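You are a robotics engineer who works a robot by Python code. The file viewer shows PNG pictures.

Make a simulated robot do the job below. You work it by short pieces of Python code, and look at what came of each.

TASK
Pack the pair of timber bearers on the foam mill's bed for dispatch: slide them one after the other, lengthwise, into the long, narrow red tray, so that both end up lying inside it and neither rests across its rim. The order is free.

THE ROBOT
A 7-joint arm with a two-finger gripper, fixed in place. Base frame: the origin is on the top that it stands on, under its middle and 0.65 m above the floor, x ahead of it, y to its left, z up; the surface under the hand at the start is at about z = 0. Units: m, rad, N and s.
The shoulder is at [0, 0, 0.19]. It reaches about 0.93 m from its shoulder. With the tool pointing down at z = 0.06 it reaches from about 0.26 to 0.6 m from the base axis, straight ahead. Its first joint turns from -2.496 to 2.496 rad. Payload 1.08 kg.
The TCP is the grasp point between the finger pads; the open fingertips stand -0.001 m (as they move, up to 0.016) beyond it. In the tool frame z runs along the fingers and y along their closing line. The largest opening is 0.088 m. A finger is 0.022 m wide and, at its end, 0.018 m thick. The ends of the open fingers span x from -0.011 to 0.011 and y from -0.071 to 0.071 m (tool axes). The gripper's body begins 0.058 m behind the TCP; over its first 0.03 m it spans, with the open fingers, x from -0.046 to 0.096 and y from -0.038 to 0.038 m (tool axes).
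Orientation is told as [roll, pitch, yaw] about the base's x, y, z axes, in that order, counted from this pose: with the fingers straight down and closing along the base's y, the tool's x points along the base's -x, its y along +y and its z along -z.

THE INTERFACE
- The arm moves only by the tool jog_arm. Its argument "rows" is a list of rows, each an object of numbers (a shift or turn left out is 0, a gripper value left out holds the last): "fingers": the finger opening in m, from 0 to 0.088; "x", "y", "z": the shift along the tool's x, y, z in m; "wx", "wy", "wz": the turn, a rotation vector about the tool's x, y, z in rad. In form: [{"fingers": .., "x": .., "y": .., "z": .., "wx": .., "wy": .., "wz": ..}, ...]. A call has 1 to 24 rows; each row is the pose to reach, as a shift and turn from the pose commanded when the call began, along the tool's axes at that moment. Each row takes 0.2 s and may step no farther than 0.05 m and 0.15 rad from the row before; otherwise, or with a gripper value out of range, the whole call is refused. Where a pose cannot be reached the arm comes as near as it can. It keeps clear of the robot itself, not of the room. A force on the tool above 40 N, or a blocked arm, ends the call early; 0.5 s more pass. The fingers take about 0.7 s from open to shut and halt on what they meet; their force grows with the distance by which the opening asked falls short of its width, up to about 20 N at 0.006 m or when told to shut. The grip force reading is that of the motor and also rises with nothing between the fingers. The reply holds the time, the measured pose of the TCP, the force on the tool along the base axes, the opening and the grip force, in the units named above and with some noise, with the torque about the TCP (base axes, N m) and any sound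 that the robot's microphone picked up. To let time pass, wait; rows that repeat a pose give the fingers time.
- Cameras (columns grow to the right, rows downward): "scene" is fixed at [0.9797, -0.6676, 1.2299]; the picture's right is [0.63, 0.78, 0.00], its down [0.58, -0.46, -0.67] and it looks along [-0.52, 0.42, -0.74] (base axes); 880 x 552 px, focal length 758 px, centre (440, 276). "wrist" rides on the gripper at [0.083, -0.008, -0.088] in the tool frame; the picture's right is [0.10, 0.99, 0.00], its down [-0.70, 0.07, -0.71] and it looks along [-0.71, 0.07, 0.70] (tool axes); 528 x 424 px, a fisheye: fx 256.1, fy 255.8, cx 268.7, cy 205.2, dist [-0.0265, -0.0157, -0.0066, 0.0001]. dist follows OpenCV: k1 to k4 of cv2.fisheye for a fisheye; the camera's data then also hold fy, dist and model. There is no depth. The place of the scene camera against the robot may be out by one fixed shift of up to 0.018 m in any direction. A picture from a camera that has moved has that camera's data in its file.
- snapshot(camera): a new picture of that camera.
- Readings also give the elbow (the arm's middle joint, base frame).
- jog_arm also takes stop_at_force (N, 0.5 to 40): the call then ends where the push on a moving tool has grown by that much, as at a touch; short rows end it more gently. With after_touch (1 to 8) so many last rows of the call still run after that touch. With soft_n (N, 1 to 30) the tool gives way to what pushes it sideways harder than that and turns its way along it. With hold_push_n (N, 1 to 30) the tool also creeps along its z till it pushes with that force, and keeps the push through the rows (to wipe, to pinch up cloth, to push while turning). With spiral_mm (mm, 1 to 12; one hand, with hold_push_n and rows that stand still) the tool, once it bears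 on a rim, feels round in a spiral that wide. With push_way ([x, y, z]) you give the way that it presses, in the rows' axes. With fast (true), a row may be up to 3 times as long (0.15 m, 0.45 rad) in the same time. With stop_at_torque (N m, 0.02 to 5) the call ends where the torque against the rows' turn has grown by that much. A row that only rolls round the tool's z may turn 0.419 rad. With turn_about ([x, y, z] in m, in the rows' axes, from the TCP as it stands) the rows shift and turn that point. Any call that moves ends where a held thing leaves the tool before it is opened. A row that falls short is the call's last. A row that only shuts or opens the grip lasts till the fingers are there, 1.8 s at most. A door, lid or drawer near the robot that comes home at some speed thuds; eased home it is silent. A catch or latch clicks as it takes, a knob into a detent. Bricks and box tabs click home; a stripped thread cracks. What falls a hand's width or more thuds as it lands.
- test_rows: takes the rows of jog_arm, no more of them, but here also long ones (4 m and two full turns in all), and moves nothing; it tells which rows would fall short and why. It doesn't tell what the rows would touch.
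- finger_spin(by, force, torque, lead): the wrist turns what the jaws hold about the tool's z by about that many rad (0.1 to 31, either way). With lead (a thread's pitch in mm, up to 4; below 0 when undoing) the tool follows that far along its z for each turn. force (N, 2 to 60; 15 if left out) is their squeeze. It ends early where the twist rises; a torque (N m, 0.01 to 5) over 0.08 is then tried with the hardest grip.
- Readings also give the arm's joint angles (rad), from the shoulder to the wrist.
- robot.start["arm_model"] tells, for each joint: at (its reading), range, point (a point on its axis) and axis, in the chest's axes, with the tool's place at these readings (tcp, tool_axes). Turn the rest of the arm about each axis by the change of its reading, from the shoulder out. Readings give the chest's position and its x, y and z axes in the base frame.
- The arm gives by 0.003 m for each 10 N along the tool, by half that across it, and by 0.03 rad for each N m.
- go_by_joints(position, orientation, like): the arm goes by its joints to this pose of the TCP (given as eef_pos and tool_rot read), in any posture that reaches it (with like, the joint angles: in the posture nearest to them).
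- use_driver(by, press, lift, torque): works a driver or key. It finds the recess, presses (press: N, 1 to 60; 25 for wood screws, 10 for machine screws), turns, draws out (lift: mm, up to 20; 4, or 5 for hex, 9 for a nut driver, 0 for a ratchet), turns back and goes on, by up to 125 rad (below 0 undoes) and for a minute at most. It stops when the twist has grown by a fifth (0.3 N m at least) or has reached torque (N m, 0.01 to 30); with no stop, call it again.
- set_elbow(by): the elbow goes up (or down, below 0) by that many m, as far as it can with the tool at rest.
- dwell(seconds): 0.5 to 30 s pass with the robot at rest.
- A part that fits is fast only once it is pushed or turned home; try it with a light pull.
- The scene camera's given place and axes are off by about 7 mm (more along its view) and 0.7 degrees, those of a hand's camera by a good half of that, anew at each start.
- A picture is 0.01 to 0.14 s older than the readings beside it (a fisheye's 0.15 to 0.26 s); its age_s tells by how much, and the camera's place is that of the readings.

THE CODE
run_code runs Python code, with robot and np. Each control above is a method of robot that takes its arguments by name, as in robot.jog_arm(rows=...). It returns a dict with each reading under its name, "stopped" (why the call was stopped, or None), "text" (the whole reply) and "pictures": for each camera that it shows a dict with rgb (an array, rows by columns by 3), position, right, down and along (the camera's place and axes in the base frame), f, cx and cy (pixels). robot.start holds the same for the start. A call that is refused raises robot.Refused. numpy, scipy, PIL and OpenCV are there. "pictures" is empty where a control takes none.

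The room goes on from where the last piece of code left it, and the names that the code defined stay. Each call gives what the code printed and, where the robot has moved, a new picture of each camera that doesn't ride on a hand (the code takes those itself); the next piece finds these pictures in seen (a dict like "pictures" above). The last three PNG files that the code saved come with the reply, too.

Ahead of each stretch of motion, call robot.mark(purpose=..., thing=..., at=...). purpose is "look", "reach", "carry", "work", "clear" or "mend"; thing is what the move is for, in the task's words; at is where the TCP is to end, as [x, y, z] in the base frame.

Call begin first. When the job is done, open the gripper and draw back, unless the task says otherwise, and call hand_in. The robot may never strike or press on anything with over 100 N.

Request:
begin()

```text
The code runs in /workdir/runs/start0.
time_s: 0.0
eef_pos: [0.4932, -0.2132, 0.2488]
tool_rot: [0.0, 0.0, 0.0]
wrist_force: [-0.8, -0.3, -0.3]
ft_torque: [-0.01, 0.01, 0.0]
gripper_width: 0.0883
grip_force: 0.1
joint angles: [0.38, 0.328, 0.019, 0.159, -0.021, 0.506, -0.412]
elbow: [0.3245, -0.1398, 0.5087]
chest position: [-0.0008, 0.0004, 0.2754]
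chest axes: [[1.0, 0.0002, 0.0], [-0.0002, 1.0, 0.0], [0.0, 0.0, 1.0]]
at 0 s; pictures: scene
```

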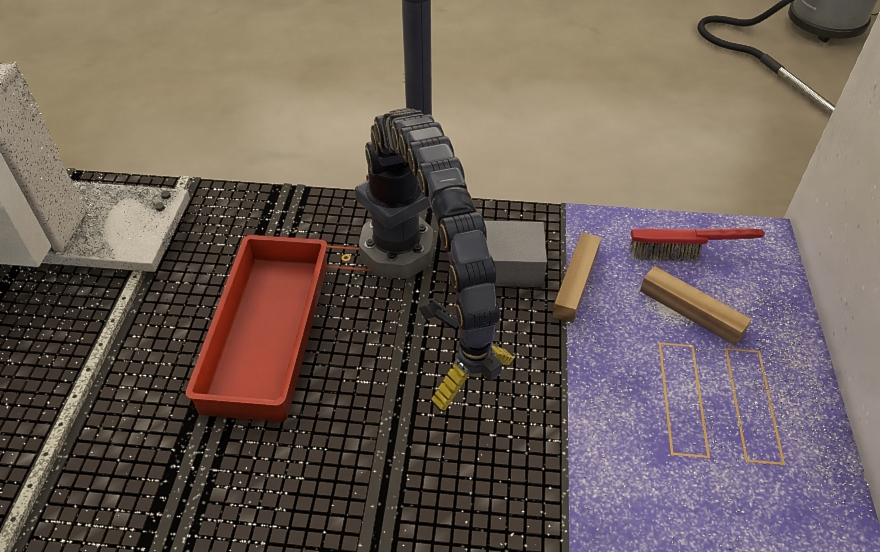

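```python
import json
from PIL import Image
s=robot.start
for k,v in s.items():
    if k!='pictures': print(k, v)
p=s['pictures']['scene']
for k,v in p.items():
    if k!='rgb': print(k,v)
im=Image.fromarray(p['rgb'])
im.crop((520,190,820,390)).resize((1500,1000),Image.BICUBIC).save('a.png')
im.crop((160,200,420,440)).resize((1300,1200),Image.BICUBIC).save('b.png')
w=robot.snapshot(camera='wrist')
pw=w['pictures']['wrist']
for k,v in pw.items():
    if k!='rgb': print(k,v)
Image.fromarray(pw['rgb']).resize((1056,848),Image.BICUBIC).save('c.png')
```

```text
stopped None
text time_s: 0.0
eef_pos: [0.4932, -0.2132, 0.2488]
tool_rot: [0.0, 0.0, 0.0]
wrist_force: [-0.8, -0.3, -0.3]
ft_torque: [-0.01, 0.01, 0.0]
gripper_width: 0.0883
grip_force: 0.1
joint angles: [0.38, 0.328, 0.019, 0.159, -0.021, 0.506, -0.412]
elbow: [0.3245, -0.1398, 0.5087]
chest position: [-0.0008, 0.0004, 0.2754]
chest axes: [[1.0, 0.0002, 0.0], [-0.0002, 1.0, 0.0], [0.0, 0.0, 1.0]]
time_s 0.0
eef_pos [0.4932, -0.2132, 0.2488]
tool_rot [0.0, 0.0, 0.0]
wrist_force [-0.8, -0.3, -0.3]
ft_torque [-0.01, 0.01, 0.0]
gripper_width 0.0883
grip_force 0.1
joint angles [0.38, 0.328, 0.019, 0.159, -0.021, 0.506, -0.412]
elbow [0.3245, -0.1398, 0.5087]
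chest position [-0.0008, 0.0004, 0.2754]
chest axes [[1.0, 0.0002, 0.0], [-0.0002, 1.0, 0.0], [0.0, 0.0, 1.0]]
arm_model {'at': [0.38118, 0.32865, 0.0185, 0.1597, -0.02042, 0.50545, -0.4112], 'range': [[-2.46091, 2.46091], [-0.41888, 0.64577], [-0.62832, 0.62832], [-0.29671, 0.64577], [-2.86234, 2.86234], [-0.68068, 0.68068], [-3.00197, 3.00197]], 'point': [[0.0, 0.0, -0.085], [0.0486, -0.0195, 0.0975], [0.135, -0.0552, 0.1594], [0.3247, -0.1398, 0.234], [0.376, -0.1622, 0.2309], [0.4935, -0.2134, 0.1492], [0.4935, -0.2134, 0.0892]], 'axis': [[0.0, 0.0, -1.0], [1.1162, 2.7846, 0.0], [1.0247, -0.4108, -1.6677], [1.6021, 3.6642, 0.0819], [0.9153, -0.399, -0.0541], [1.1988, 2.7501, 0.0001], [0.0003, -0.0001, -1.0]], 'slides': [False, False, False, False, False, False, False], 'tcp': [0.4936, -0.2135, -0.0257], 'tool_axes': [[-1.0, -0.0002, -0.0003], [-0.0002, 1.0, -0.0001], [0.0003, -0.0001, -1.0]]}
position [ 0.9797 -0.6676  1.2299]
right [0.6275 0.7786 0.    ]
down [ 0.5757 -0.464  -0.6733]
along [-0.5242  0.4225 -0.7394]
f 758.3
cx 440.0
cy 276.0
age_s 0.1
position [ 0.4101 -0.2221  0.3374]
right [-1.039e-01  9.946e-01 -1.000e-04]
down [0.7019 0.0733 0.7085]
along [ 0.7046  0.0735 -0.7057]
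f 256.1
cx 268.7
cy 205.2
fy 255.8
dist [-0.0265 -0.0157 -0.0066  0.0001]
model fisheye
age_s 0.201
at 0 s; pictures: a.png, b.png, c.png
```

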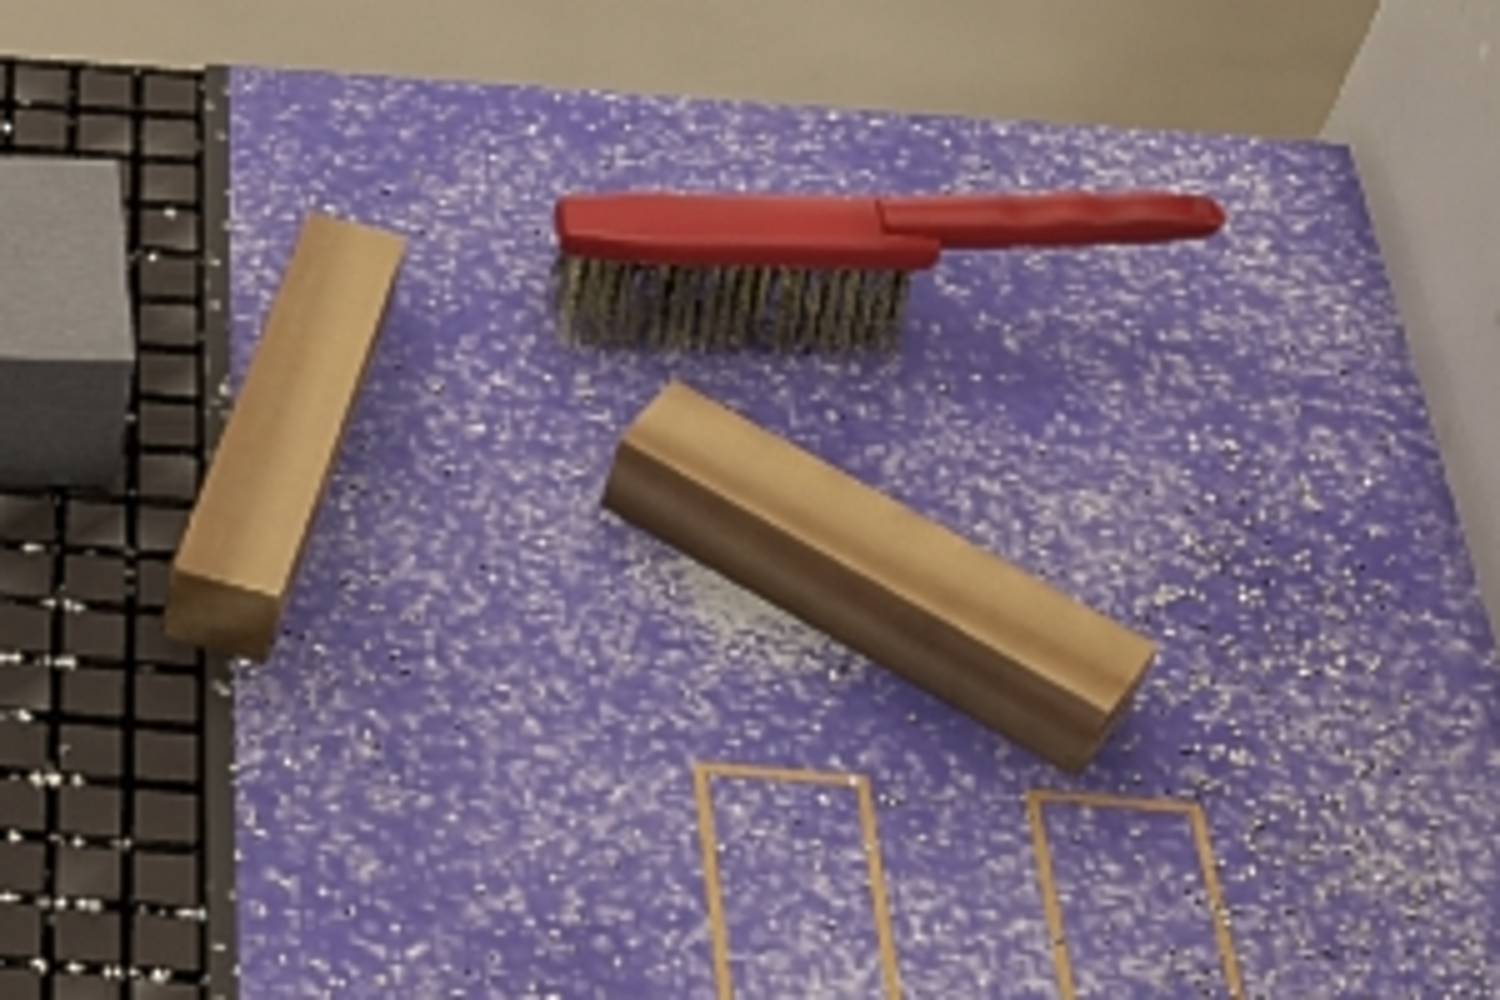

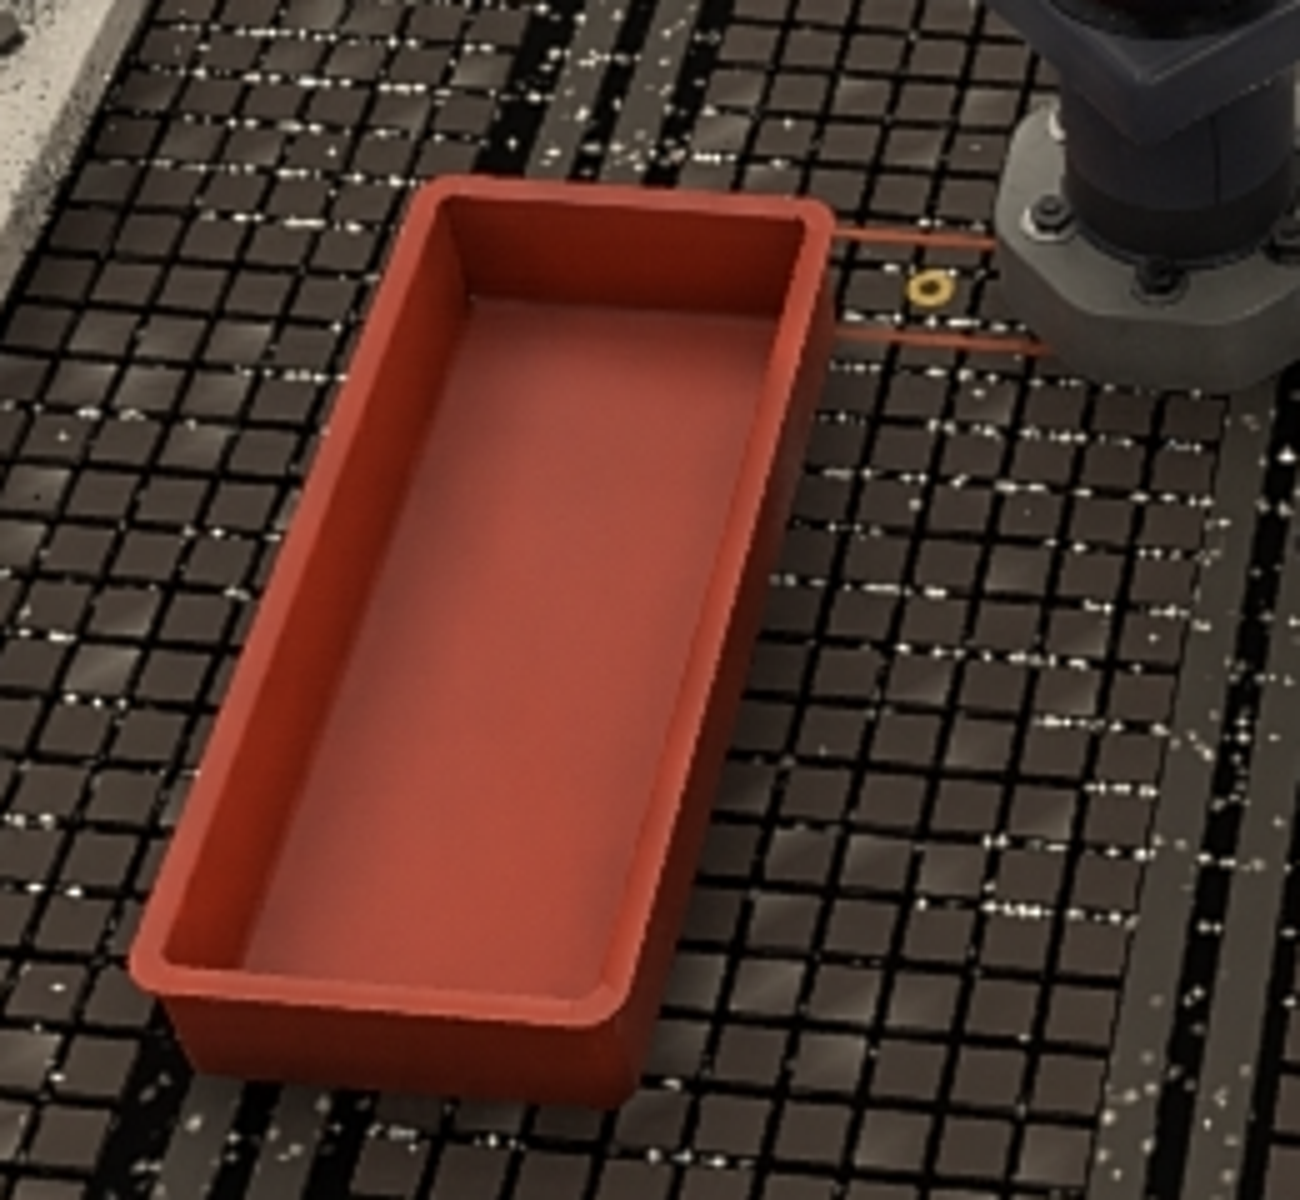

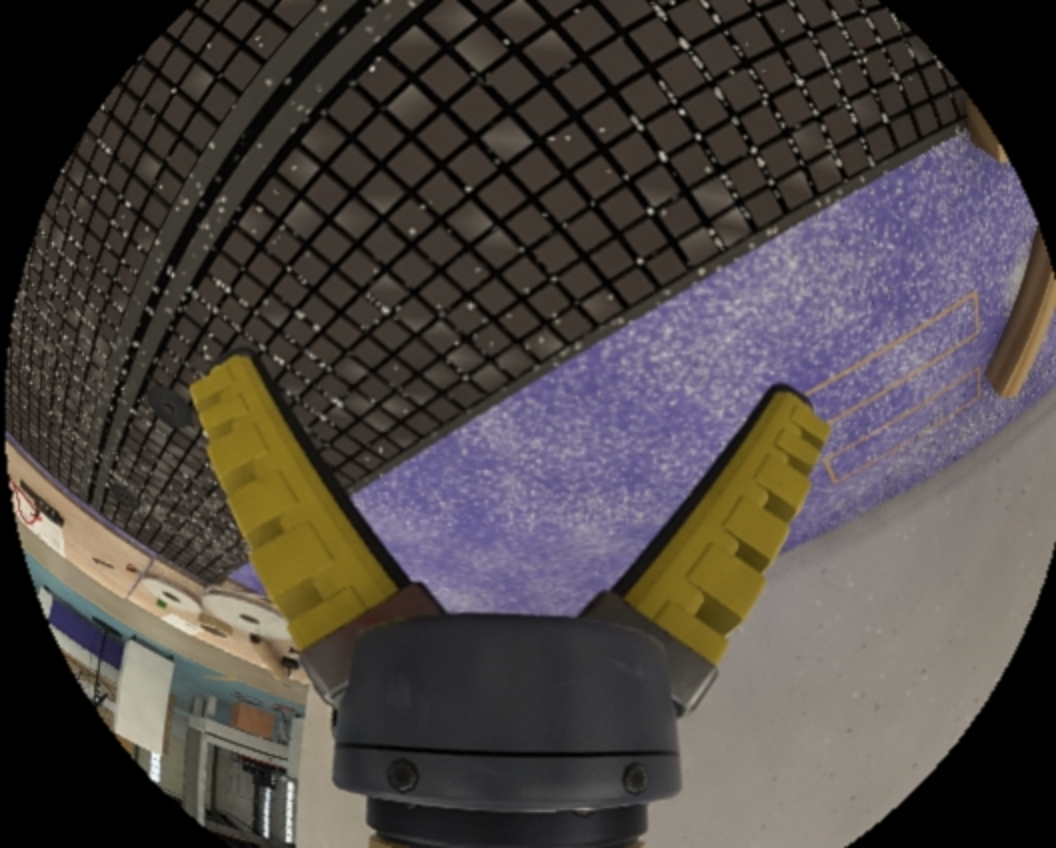

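```python
import cv2
from scipy.spatial.transform import Rotation as Rot
from scipy.optimize import least_squares
np.set_printoptions(precision=4,suppress=True)
def ray(p,u,v):
    R=np.array([p['right'],p['down'],p['along']]).T
    if p.get('model')=='fisheye':
        K=np.array([[p['f'],0,p['cx']],[0,p['fy'],p['cy']],[0,0,1]])
        x=(u-p['cx'])/p['f']; y=(v-p['cy'])/p['fy']; td=np.hypot(x,y); k=p['dist']
        t=td
        for i in range(30):
            t=td/(1+k[0]*t**2+k[1]*t**4+k[2]*t**6+k[3]*t**8)
        d=np.array([x/td*np.sin(t),y/td*np.sin(t),np.cos(t)])
    else:
        d=np.array([(u-p['cx'])/p['f'],(v-p['cy'])/p['f'],1.])
    d=R@d
    return d/np.linalg.norm(d)
def hit(p,u,v,z=0):
    d=ray(p,u,v); o=np.array(p['position']); return o+d*(z-o[2])/d[2]
def proj(p,P):
    R=np.array([p['right'],p['down'],p['along']])
    c=(np.atleast_2d(P)-np.array(p['position']))@R.T
    if p.get('model')=='fisheye':
        r=np.hypot(c[:,0],c[:,1]); t=np.arctan2(r,c[:,2]); k=p['dist']
        td=t*(1+k[0]*t**2+k[1]*t**4+k[2]*t**6+k[3]*t**8)
        return np.c_[p['cx']+p['f']*td*c[:,0]/r,p['cy']+p['fy']*td*c[:,1]/r]
    return np.c_[p['cx']+p['f']*c[:,0]/c[:,2],p['cy']+p['f']*c[:,1]/c[:,2]]
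p0=p
A=lambda u,v:(520+(u+.5)/5-.5,190+(v+.5)/5-.5)
B=lambda u,v:(160+(u+.5)/5-.5,200+(v+.5)/5-.5)
def boxpts(x,sg,z0=0):
    cx,cy,a,L,W,H=x[:6]
    e=np.array([np.cos(a),np.sin(a),0]); n=np.array([-np.sin(a),np.cos(a),0])
    return np.array([np.array([cx,cy,z0+s[2]*H])+e*s[0]*L/2+n*s[1]*W/2 for s in sg])
b1px=[A(315,213),A(406,238),A(279,596),A(175,570),A(165,636),A(265,661)]
b1sg=[(-1,-1,1),(-1,1,1),(1,1,1),(1,-1,1),(1,-1,0),(1,1,0)]
b2px=[A(675,379),A(1157,648),A(1108,714),A(622,440),A(602,503),A(1076,776)]
b2sg=[(-1,1,1),(1,1,1),(1,-1,1),(-1,-1,1),(-1,-1,0),(1,-1,0)]
for px,sg,a in ((b1px,b1sg,-1),(b2px,b2sg,0.3)):
    print([hit(p,*q,z=0.035*s[2]) for q,s in zip(px,sg)])
    r=least_squares(lambda x:(proj(p,boxpts(x,sg))-px).ravel(),[.3,.3,a,.2,.04,.04])
    print(r.x,r.fun)
tr=[B(432,168),B(842,198),B(620,1030),B(120,988),B(195,1075),B(632,1112)]
tsg=[(-1,-1,1),(-1,1,1),(1,1,1),(1,-1,1),(1,-1,0),(1,1,0)]
for z in (.04,.05,.06,.07): print(z,[hit(p,*q,z=z*s[2]) for q,s in zip(tr,tsg)])
print('inner',[hit(p,*q,z=.06) for q in (B(447,197),B(806,220),B(598,1001),B(160,962))])
print('floor',[hit(p,*q,z=.004) for q in (B(472,297),B(775,319),B(243,968))])
print('base',hit(p,396,245,0.03))
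print('box',[hit(p,*q,z=.06) for q in (A(120,160),A(135,360))],hit(p,*A(125,487)))
print('brush',[hit(p,*q,z=.05) for q in (A(560,220),A(1222,215))],hit(p,*A(565,345)),hit(p,*A(895,360)))
print('wall',hit(p,790,219),hit(p,880,490), hit(p,567,205),hit(p,569,550))
```

```text
[array([0.2301, 0.3486, 0.035 ]), array([0.2668, 0.3686, 0.035 ]), array([0.3776, 0.1743, 0.035 ]), array([0.3409, 0.1509, 0.035 ]), array([0.3454, 0.1461, 0.    ]), array([0.381, 0.169, 0.   ])]
[ 0.3079  0.2549 -1.0552  0.2238  0.0425  0.0423] [-0.2917  0.0121  0.1804 -0.058  -0.2461  0.3531  0.3746 -0.3083  0.1056
 -0.42   -0.1311  0.4124]
[array([0.3992, 0.3953, 0.035 ]), array([0.6201, 0.4315, 0.035 ]), array([0.6284, 0.3877, 0.035 ]), array([0.4084, 0.3501, 0.035 ]), array([0.4107, 0.345 , 0.    ]), array([0.6294, 0.3819, 0.    ])]
[0.5164 0.3856 0.1675 0.2221 0.0447 0.0413] [ 0.1736  0.3898  0.1975 -0.0432 -0.2752 -0.1351 -0.2182 -0.2612 -0.0209
 -0.0008  0.1469  0.0642]
0.04 [array([-0.2371, -0.2443,  0.04  ]), array([-0.106, -0.112,  0.04 ]), array([ 0.2065, -0.4133,  0.04  ]), array([ 0.0745, -0.5481,  0.04  ]), array([ 0.0974, -0.5395,  0.    ]), array([ 0.2143, -0.4199,  0.    ])]
0.05 [array([-0.2268, -0.2479,  0.05  ]), array([-0.0968, -0.1166,  0.05  ]), array([ 0.213 , -0.4154,  0.05  ]), array([ 0.0821, -0.5491,  0.05  ]), array([ 0.0974, -0.5395,  0.    ]), array([ 0.2143, -0.4199,  0.    ])]
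0.06 [array([-0.2166, -0.2515,  0.06  ]), array([-0.0877, -0.1213,  0.06  ]), array([ 0.2195, -0.4176,  0.06  ]), array([ 0.0897, -0.5501,  0.06  ]), array([ 0.0974, -0.5395,  0.    ]), array([ 0.2143, -0.4199,  0.    ])]
0.07 [array([-0.2064, -0.255 ,  0.07  ]), array([-0.0786, -0.126 ,  0.07  ]), array([ 0.226 , -0.4197,  0.07  ]), array([ 0.0973, -0.5511,  0.07  ]), array([ 0.0974, -0.5395,  0.    ]), array([ 0.2143, -0.4199,  0.    ])]
inner [array([-0.1965, -0.2553,  0.06  ]), array([-0.0862, -0.1409,  0.06  ]), array([ 0.2038, -0.4174,  0.06  ]), array([ 0.0885, -0.5336,  0.06  ])]
floor [array([-0.1899, -0.2581,  0.004 ]), array([-0.0936, -0.1601,  0.004 ]), array([ 0.0684, -0.5037,  0.004 ])]
base [-0.0049  0.0004  0.03  ]
box [array([0.1675, 0.284 , 0.06  ]), array([0.2601, 0.2031, 0.06  ])] [0.2749 0.1913 0.    ]
brush [array([0.3108, 0.4172, 0.05  ]), array([0.4931, 0.6484, 0.05  ])] [0.3375 0.4042 0.    ] [0.4361 0.5119 0.    ]
wall [0.4836 0.7908 0.    ] [0.9828 0.3161 0.    ] [0.1196 0.4168 0.    ] [ 0.7176 -0.1829  0.    ]
at 0 s; pictures: none, as the robot has not moved
```

```python
R0=np.diag([-1.,1,-1])
def Rof(rpy): return Rot.from_euler('xyz',rpy).as_matrix()@R0
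def rpy_of(R): return Rot.from_matrix(R@R0.T).as_euler('xyz')
cur={'p':np.array(s['eef_pos']),'R':Rof(s['tool_rot'])}
def row(P,R,f=None):
    d=cur['R'].T@(np.array(P)-cur['p']); w=Rot.from_matrix(cur['R'].T@R).as_rotvec()
    r=dict(x=float(d[0]),y=float(d[1]),z=float(d[2]),wx=float(w[0]),wy=float(w[1]),wz=float(w[2]))
    if f is not None: r['fingers']=float(f)
    return r
def test(lst):
    r=robot.test_rows(rows=[row(P,Rof(o)) for P,o in lst]); print(r['text']); return r
test([([.308,.255,.16],[0,0,-1.055]),([.308,.255,.025],[0,0,-1.055])])
for pit in (0,-.15,-.25,-.35):
    print('pitch',pit)
    test([([.50,.38,.15],[0,pit,.1675]),([.516,.386,.025],[0,pit,.1675])])
    test([([.35,-.2,.2],[0,pit,-.5]),([.0,-.30,.14],[0,pit,-.77]),([.06,-.35,.03],[0,pit,-.77])])
    test([([.35,-.2,.2],[0,pit,-.5]),([.0,-.38,.14],[0,pit,-.77]),([-.06,-.315,.03],[0,pit,-.77])])
im.crop((400,200,640,430)).resize((1200,1150),Image.BICUBIC).save('a.png')
```

```text
every row is in reach
pitch 0
would fall short: row 1, 2 (row 1: the arm can't take that pose from this posture; short by 0.043 m and 0.017 rad; no clear posture reaches the last pose from here; it does with the tool turned by [0.209, -0.157, 0.0] rad about the base axes)
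every row is in reach
every row is in reach
pitch -0.15
would fall short: row 2 (row 2: the arm can't take that pose from this posture; short by 0.063 m and 0.0 rad; no clear posture reaches the last pose from here; it does with the tool turned by [0.262, 0.035, 0.035] rad about the base axes)
every row is in reach
every row is in reach
pitch -0.25
every row is in reach
would fall short: row 2, 3 (row 2: joint 4 at its end (1 is at the shoulder); short by 0.192 m and 0.14 rad; another posture of the arm reaches the last pose)
every row is in reach
pitch -0.35
every row is in reach
would fall short: row 2, 3 (row 2: joint 4 at its end (1 is at the shoulder); short by 0.248 m and 0.192 rad; another posture of the arm reaches the last pose)
every row is in reach
at 0 s; pictures: scene, a.png
```

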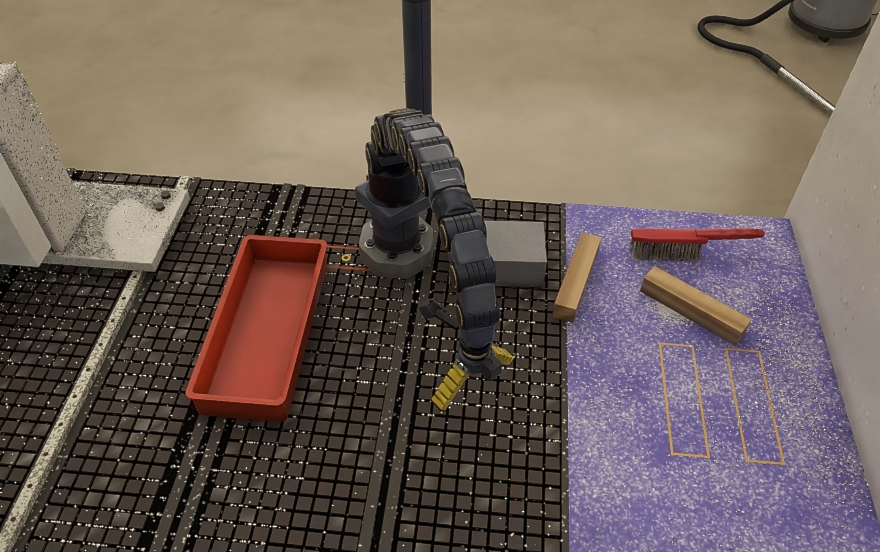

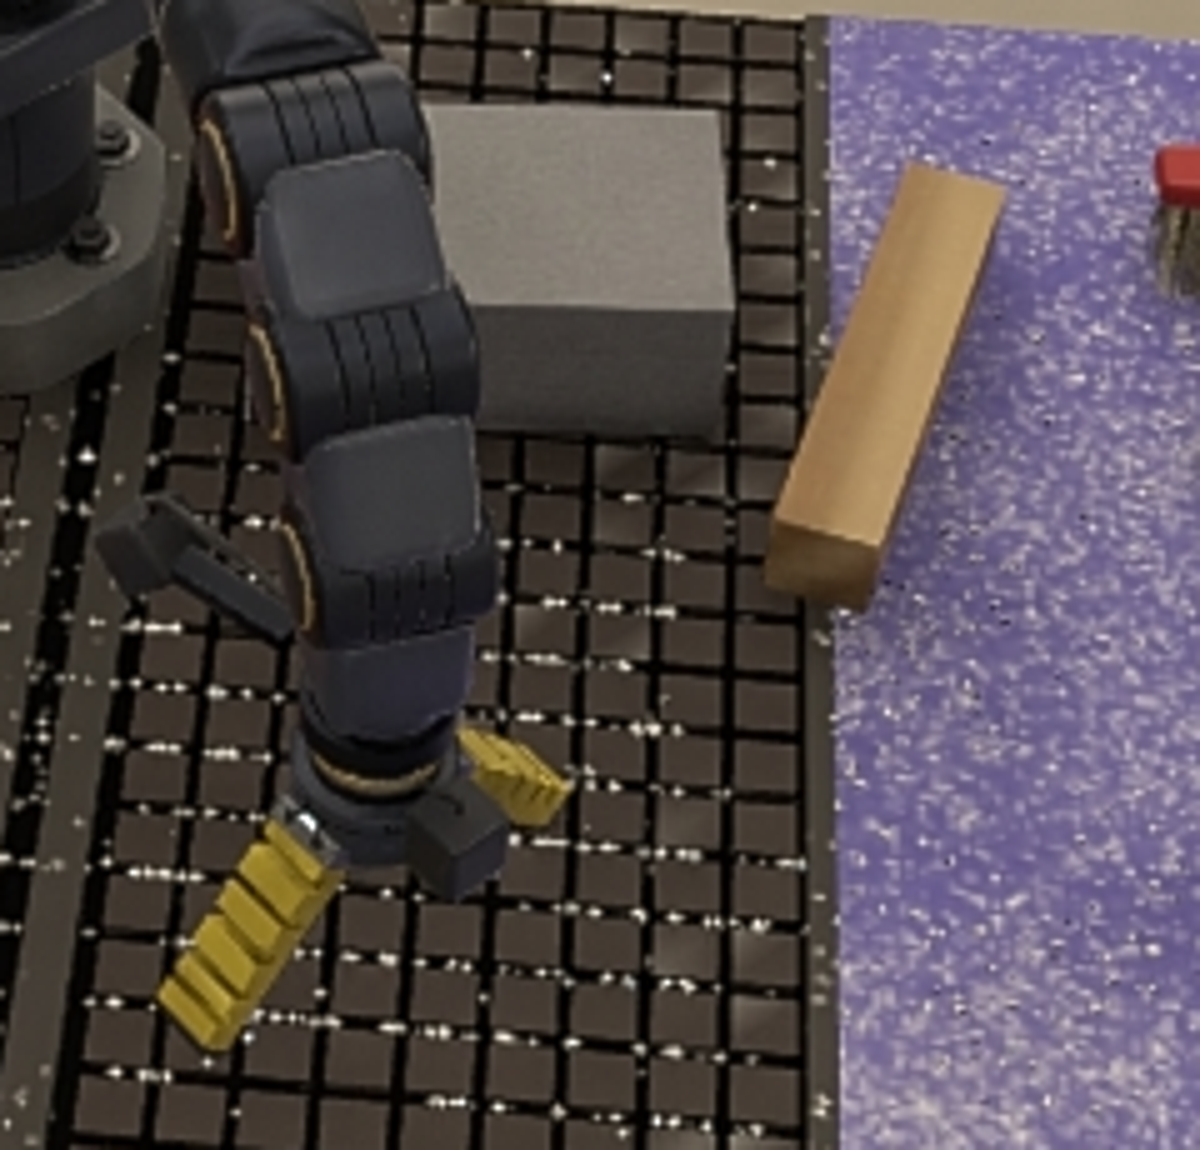

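```python
def toolpt(pw,P,R,u,v,xt):
    d=R.T@ray(pw,u,v); o=R.T@(np.array(pw['position'])-P)
    return o+d*(xt-o[0])/d[0]
for nm,q in dict(Lin_base=(410,585),Lin_mid=(325,480),Lin_tip=(252,352),Ly_base=(398,593),Lout_base=(298,652),Lout_tip=(190,385),Rin_base=(615,592),Rin_tip=(775,388),Rout_tip=(832,425),Rout_base=(718,665)).items():
    print(nm,toolpt(pw,cur['p'],cur['R'],q[0]/2,q[1]/2,.011),toolpt(pw,cur['p'],cur['R'],q[0]/2,q[1]/2,-.011))
am=s['arm_model']; chest=np.array(s['chest position'])
def fk(q):
    T=np.eye(4)
    for i in range(7):
        Rr=Rot.from_rotvec(np.array(am['axis'][i])*(q[i]-am['at'][i])).as_matrix(); pt=np.array(am['point'][i])
        M=np.eye(4); M[:3,:3]=Rr; M[:3,3]=pt-Rr@pt; T=T@M
    return T[:3,:3]@np.array(am['tcp'])+T[:3,3]+chest, T[:3,:3]@np.array(am['tool_axes']).T
rg=np.array(am['range'])
def ik(P,R,q0=None):
    if q0 is None:
        q0=np.array(am['at']); q0[0]=-np.arctan2(P[1],P[0]); q0[6]=np.clip(-(rpy_of(R)[2]+q0[0]),-2.9,2.9)
    def f(q):
        a,b=fk(q); return np.r_[(a-P)*10,Rot.from_matrix(b@R.T).as_rotvec()*2,.01*(q-q0)]
    r=least_squares(f,q0,bounds=(rg[:,0],rg[:,1])); return r.x,np.linalg.norm(r.fun[:6])
for P,o in [([.308,.255,.025],[0,0,-1.055]),([.516,.386,.025],[0,-.25,.1675]),([.516,.386,.025],[0,-.32,.1675]),([.05,-.343,.03],[0,0,-.77]),([.0,-.30,.15],[0,0,-.77]),([-.02,-.36,.03],[0,-.3,-.77]),([-.02,-.36,.15],[0,-.3,-.77]),([.03,-.41,.03],[0,-.3,-.77]),([.03,-.41,.15],[0,-.3,-.77])]:
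    print(P,o,*ik(np.array(P),Rof(o)))
# averaged scene picture for finer measuring
ims=[robot.snapshot(camera='scene')['pictures']['scene']['rgb'].astype(float) for i in range(4)]
sc0=np.mean(ims,0).astype(np.uint8)
g=(255*(sc0/255.)**.7).astype(np.uint8)
Image.fromarray(g).crop((225,225,345,285)).resize((1440,720),Image.BICUBIC).save('a.png')
Image.fromarray(g).crop((180,370,300,430)).resize((1440,720),Image.BICUBIC).save('b.png')
```

```text
Lin_base [ 0.011  -0.0209 -0.056 ] [-0.011  -0.0246 -0.0461]
Lin_mid [ 0.011  -0.0393 -0.0378] [-0.011  -0.0485 -0.0222]
Lin_tip [ 0.011  -0.0691 -0.0039] [-0.011  -0.0875  0.0219]
Ly_base [ 0.011  -0.0226 -0.0576] [-0.011  -0.0267 -0.0481]
Lout_base [ 0.011  -0.0365 -0.0698] [-0.011  -0.0449 -0.0641]
Lout_tip [ 0.011  -0.0815 -0.0165] [-0.011  -0.1036  0.0056]
Rin_base [ 0.011   0.0108 -0.0553] [-0.011   0.0169 -0.0451]
Rin_tip [ 0.011   0.0577 -0.0024] [-0.011   0.0781  0.0239]
Rout_tip [ 0.011   0.0709 -0.0139] [-0.011   0.0953  0.0089]
Rout_base [ 0.011   0.0265 -0.0687] [-0.011   0.0373 -0.0626]
[0.308, 0.255, 0.025] [0, 0, -1.055] [-0.7061  0.4414  0.0124  0.3371 -0.0134  0.1564  1.749 ] 1.5005959852554416e-05
[0.516, 0.386, 0.025] [0, -0.25, 0.1675] [-0.68    0.5808 -0.0061 -0.054  -0.1226  0.4288  0.531 ] 0.39648901519547874
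[0.516, 0.386, 0.025] [0, -0.32, 0.1675] [-0.6902  0.5838 -0.0089 -0.0535 -0.1642  0.413   0.5556] 0.3314874206056041
[0.05, -0.343, 0.03] [0, 0, -0.77] [ 1.4151  0.4385  0.0045  0.4049 -0.011   0.0689 -0.643 ] 1.9671497307597414e-05
[0.0, -0.3, 0.15] [0, 0, -0.77] [ 1.5629  0.3146  0.0007  0.5139 -0.0058  0.0475 -0.7883] 2.3467995129738674e-05
[-0.02, -0.36, 0.03] [0, -0.3, -0.77] [ 1.2172  0.3977  0.6243  0.358  -0.2006  0.1    -1.475 ] 0.0001606353025630355
[-0.02, -0.36, 0.15] [0, -0.3, -0.77] [ 1.5625  0.3037  0.2706  0.4683 -0.1955  0.0635 -1.0615] 3.628479099038329e-05
[0.03, -0.41, 0.03] [0, -0.3, -0.77] [ 1.1017  0.417   0.5375  0.3173  0.0382  0.1345 -1.4271] 0.00017815153528955645
[0.03, -0.41, 0.15] [0, -0.3, -0.77] [ 1.395   0.3074  0.2604  0.4113 -0.1189  0.1211 -0.9682] 3.9090163231066176e-05
at 0 s; pictures: a.png, b.png
```

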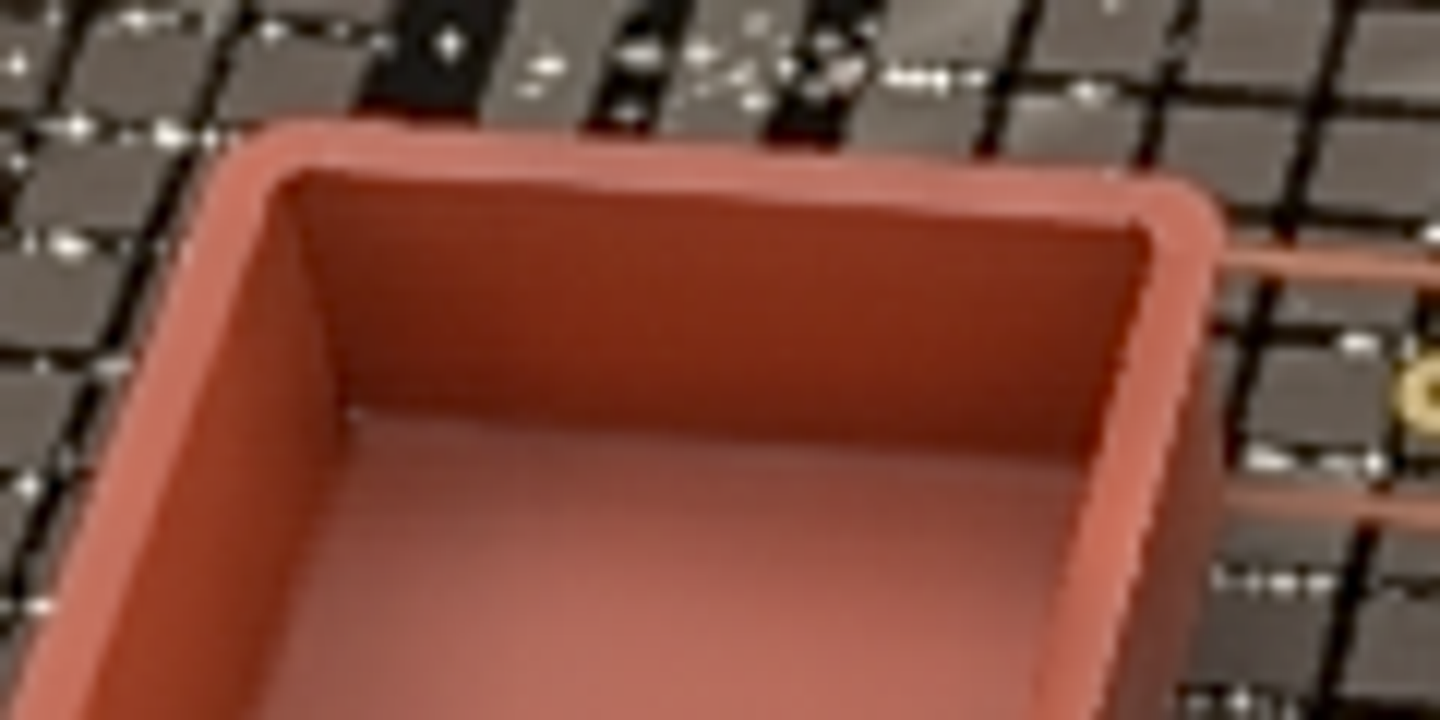

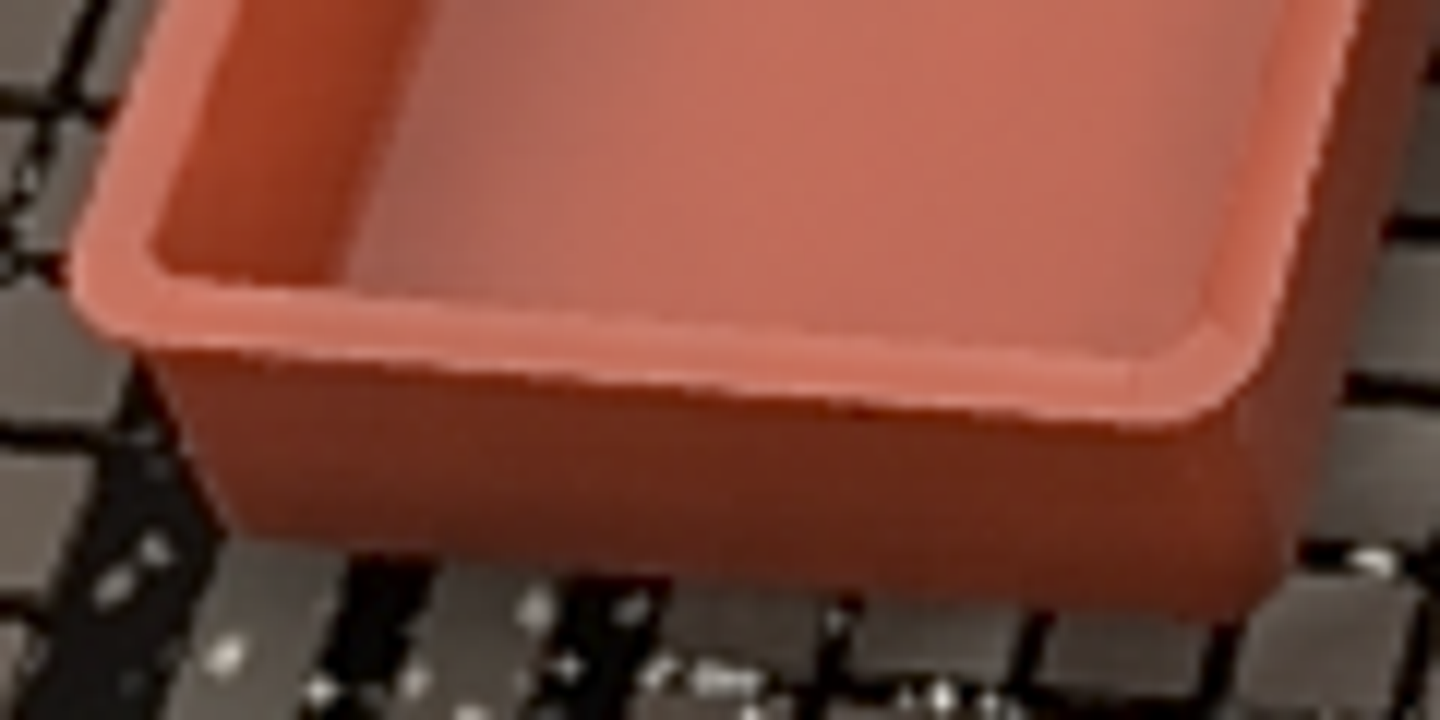

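```python
C=lambda u,v:(225+(u+.5)/12-.5,225+(v+.5)/12-.5)
D=lambda u,v:(180+(u+.5)/12-.5,370+(v+.5)/12-.5)
# (level, side, pixel): side 0: -e end, 1: +e end, 2: -n side, 3: +n side
obs=[('in',0,C(400,176)),('in',0,C(1100,222)),('in',2,C(250,235)),('in',2,C(92,715)),('in',2,D(160,230)),('in',2,D(235,5)),('in',3,C(1145,265)),('in',3,C(1035,700)),('in',3,D(1275,20)),('in',3,D(1205,300)),('in',1,D(230,282)),('in',1,D(1100,358)),
('out',0,C(420,124)),('out',0,C(1130,172)),('out',2,C(190,220)),('out',2,C(15,715)),('out',2,D(80,230)),('out',2,D(160,5)),('out',3,C(1215,290)),('out',3,C(1105,700)),('out',3,D(1357,20)),('out',3,D(1280,310)),('out',1,D(230,352)),('out',1,D(1100,428)),
('fl',0,C(400,412)),('fl',0,C(1050,462)),('fl',2,C(335,460)),('fl',2,C(258,715)),('fl',2,D(340,280)),('fl',2,D(428,5)),
('bot',1,D(280,540)),('bot',1,D(1200,622)),('bot',3,D(1315,490)),('bot',3,D(1420,130))]
def trayrect(x,lv):
    cx,cy,a,L,W,H,rim,tp=x[:8]
    l,w,z={'in':(L/2,W/2,H),'out':(L/2+rim,W/2+rim,H-.001),'fl':(L/2-tp,W/2-tp,.005),'bot':(L/2-tp+.005,W/2-tp+.005,0)}[lv]
    e=np.array([np.cos(a),np.sin(a),0]); n=np.array([-np.sin(a),np.cos(a),0]); c=np.array([cx,cy,z])
    return [(c-l*e-w*n,c-l*e+w*n),(c+l*e-w*n,c+l*e+w*n),(c-l*e-w*n,c+l*e-w*n),(c-l*e+w*n,c+l*e+w*n)]
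def lineres(cam,a,b,px):
    o=np.array(cam['position']); nn=np.cross(a-o,b-o); nn/=np.linalg.norm(nn)
    return nn@ray(cam,*px)*cam['f']
r=least_squares(lambda x:[lineres(p0,*trayrect(x,lv)[sd],px) for lv,sd,px in obs],[0,-.337,-.77,.4,.16,.06,.01,.005])
tray=r.x; print(tray,np.round(r.fun,1))
```

```text
[ 0.0094 -0.3393 -0.7681  0.3984  0.1607  0.07    0.0124  0.0011] [ 0.4  0.5  0.6 -0.7 -0.1  0.5  0.5 -0.3  0.4 -0.2  0.   0.7 -0.2 -0.
  0.6 -0.2  0.   0.4  0.   0.   0.4  0.3 -0.3  0.3 -0.6 -0.   0.3 -0.6
 -0.7 -0.1 -0.7  0.  -0.2 -1. ]
at 0 s; pictures: none, as the robot has not moved
```

```python
from scipy.interpolate import PchipInterpolator
cur['o']=np.zeros(3); cur['f']=0.088
def plan(wps,vmax=.044,wmax=.13,ramp=2.0):
    # wps: (position, rpy, fingers or None); smooth path from the commanded pose through them
    X=[np.r_[cur['p'],cur['o'],cur['f']]]
    for P,o,f in wps: X.append(np.r_[P,o,X[-1][6] if f is None else f])
    X=np.array(X)
    cost=lambda d:np.maximum(np.linalg.norm(d[:,:3],axis=1)/vmax,np.linalg.norm(d[:,3:6],axis=1)/wmax)
    t=np.r_[0,np.cumsum(cost(np.diff(X,axis=0)))]
    F=PchipInterpolator(t,X)(np.linspace(0,t[-1],1000))
    a=np.r_[0,np.cumsum(cost(np.diff(F,axis=0)))]
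    n=1
    while True:
        i=np.arange(n); v=np.minimum(1,np.minimum(i+.7,n-i-.3)/ramp)
        if v.sum()>=a[-1]: break
        n+=1
    u=np.cumsum(v)/v.sum()*a[-1]
    return np.array([np.interp(u,a,F[:,k]) for k in range(7)]).T
def rows_of(T,fing=True): return [row(x[:3],Rof(x[3:6]),x[6] if fing else None) for x in T]
def go(T,**kw):
    fing=np.abs(T[:,6]-cur['f']).max()>1e-6
    r=robot.jog_arm(rows=rows_of(T,fing),**kw); print(r['text'])
    if r['stopped'] is None:
        cur.update(p=T[-1,:3].copy(),o=T[-1,3:6].copy(),R=Rof(T[-1,3:6]),f=T[-1,6])
    else:
        cur.update(p=np.array(r['eef_pos']),o=np.array(r['tool_rot']),R=Rof(r['tool_rot']))
    return r
def wsnap(fn='c.png'):
    w=robot.snapshot(camera='wrist'); c=w['pictures']['wrist']
    Image.fromarray(c['rgb']).resize((1584,1272),Image.BICUBIC).save(fn); return c
T=plan([([.36,.16,.19],[0,0,-.9],.062),([.308,.255,.125],[0,0,-1.055],.06)])
print(len(T),robot.test_rows(rows=rows_of(T))['text'])
robot.mark(purpose='reach',thing='first timber bearer',at=[.308,.255,.125])
r=go(T)
import time; time.sleep(.3)
w1=wsnap(); w1P,w1R=np.array(r['eef_pos']),Rof(r['tool_rot'])
```

```text
14 every row is in reach
time_s: 3.2
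eef_pos: [0.3086, 0.2561, 0.1237]
tool_rot: [0.002, 0.0, -1.056]
wrist_force: [-0.3, -0.2, -0.2]
ft_torque: [0.03, -0.04, -0.01]
gripper_width: 0.062
grip_force: 2.8
joint angles: [-0.464, 0.227, -0.326, 0.445, 0.782, 0.244, 1.333]
elbow: [0.1988, 0.2227, 0.4824]
joints allow a turn about the tool's z of: [1.745, -5.236]
chest position: [-0.0008, 0.0004, 0.2754]
chest axes: [[1.0, 0.0, 0.0], [0.0, 1.0, 0.0], [0.0, 0.0, 1.0]]
at 3 s; pictures: scene, c.png
```

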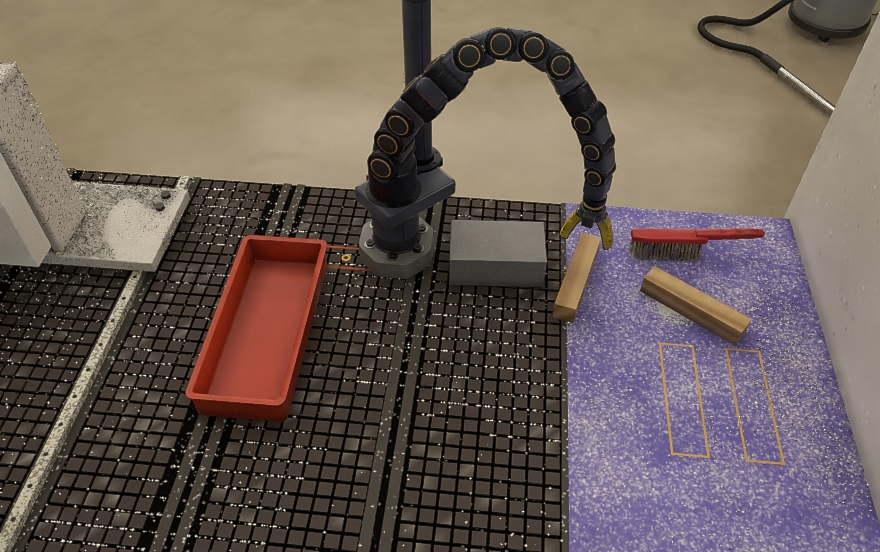

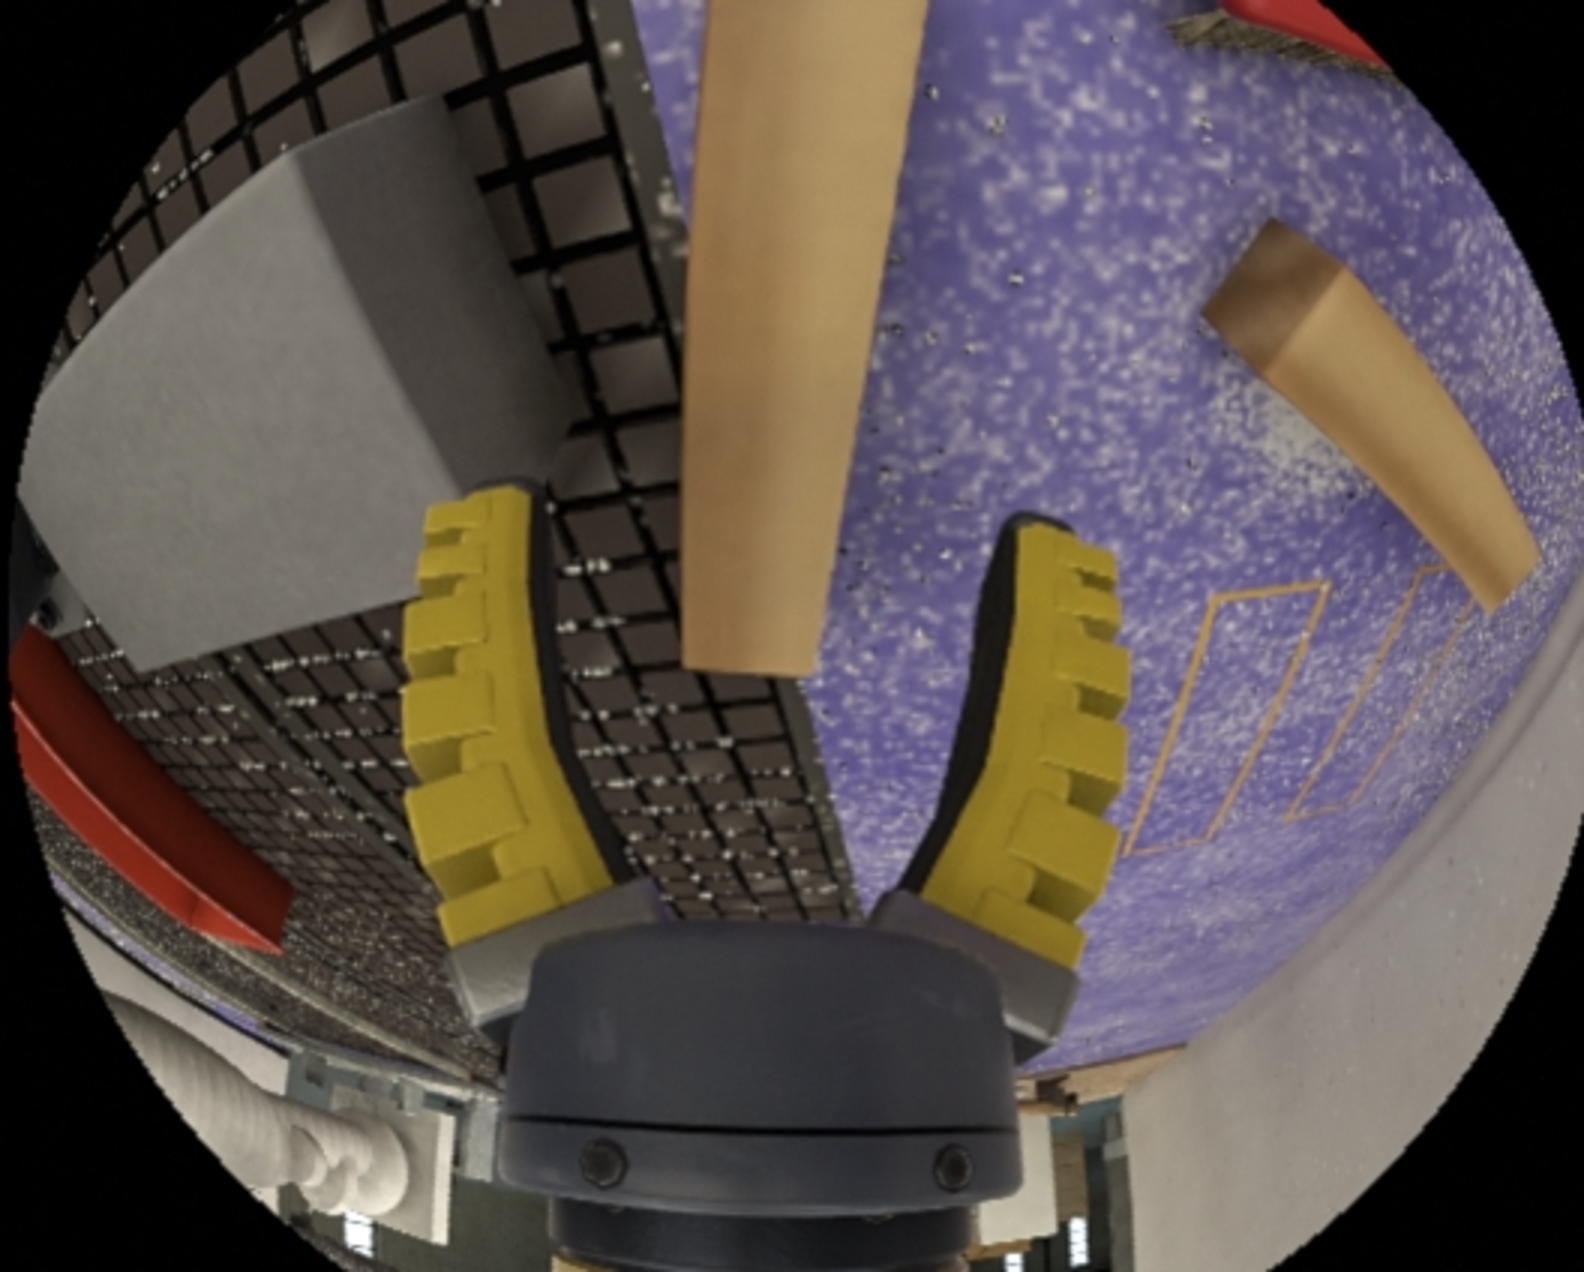

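```python
W=lambda u,v:((u+.5)/3-.5,(v+.5)/3-.5)
W2=lambda u,v:((u+.5)/2-.5,(v+.5)/2-.5)
sc1=seen['scene']
Image.fromarray(sc1['rgb']).crop((540,170,660,270)).resize((1200,1000),Image.BICUBIC).save('a.png')
Image.fromarray(sc0).crop((640,320,820,480)).resize((1080,960),Image.BICUBIC).save('b.png')
for nm,q in dict(Lytip=(530,490),Rytip=(1020,527),Lout=(427,508),Rout=(1115,552),Lb=(612,885),Rb=(920,897),Lo2=(403,690),Ro2=(1127,730),Lo3=(405,795),Ro3=(1120,832),Lo4=(452,948),Ro4=(1078,968)).items():
    print(nm,toolpt(w1,w1P,w1R,*W(*q),.011))
for nm,q,z in [('L0',(708,5),.042),('L1',(686,330),.042),('L2',(684,667),.042),('R0',(927,5),.042),('R1',(872,330),.042),('R2',(812,678),.042),('box1',(287,152),.084),('box2',(465,495),.084),('boxb1',(443,97),0),('boxb2',(572,420),0)]:
    P=hit(w1,*W(*q),z); print(nm,P,w1R.T@(P-w1P))
for q,z in [((1342,265),.042),((1265,375),.042),((1542,560),.042),((1492,613),.042),((1275,217),0),((1203,314),0)]: print(hit(w1,*W(*q),z))
print(boxpts([0.5164,0.3856,0.1675,0.2221,0.0447,0.0413],b2sg))
```

```text
Lytip [ 0.011  -0.0475  0.0071]
Rytip [0.011  0.0307 0.0073]
Lout [ 0.011  -0.0636  0.0015]
Rout [0.011  0.047  0.0036]
Lb [ 0.011  -0.0232 -0.056 ]
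Rb [ 0.011   0.0078 -0.0555]
Lo2 [ 0.011  -0.0536 -0.0342]
Ro2 [ 0.011   0.0376 -0.0328]
Lo3 [ 0.011  -0.0484 -0.0487]
Ro3 [ 0.011   0.0326 -0.0479]
Lo4 [ 0.011  -0.0385 -0.0654]
Ro4 [ 0.011   0.0241 -0.0643]
L0 [0.2392 0.3151 0.042 ] [ 0.0855 -0.0316  0.0816]
L1 [0.2781 0.2453 0.042 ] [ 0.0057 -0.032   0.0816]
L2 [0.3375 0.1393 0.042 ] [-0.1159 -0.0325  0.0816]
R0 [0.2751 0.3411 0.042 ] [0.0905 0.0125 0.0817]
R1 [0.3143 0.2704 0.042 ] [0.0096 0.0118 0.0817]
R2 [0.3761 0.1598 0.042 ] [-0.117   0.0112  0.0817]
box1 [0.1835 0.2618 0.084 ] [ 0.0666 -0.1062  0.0395]
box2 [0.2503 0.2054 0.084 ] [-0.0154 -0.0757  0.0395]
boxb1 [0.1813 0.2573 0.    ] [ 0.0637 -0.1104  0.1235]
boxb2 [0.2672 0.1786 0.    ] [-0.0471 -0.0744  0.1236]
[0.3964 0.373  0.042 ]
[0.4053 0.3321 0.042 ]
[0.6139 0.41   0.042 ]
[0.6164 0.369  0.042 ]
[0.3984 0.3745 0.    ]
[0.4055 0.3315 0.    ]
[[0.4032 0.3891 0.0413]
 [0.6222 0.4262 0.0413]
 [0.6296 0.3821 0.0413]
 [0.4106 0.345  0.0413]
 [0.4106 0.345  0.    ]
 [0.6296 0.3821 0.    ]]
at 3 s; pictures: a.png, b.png
```

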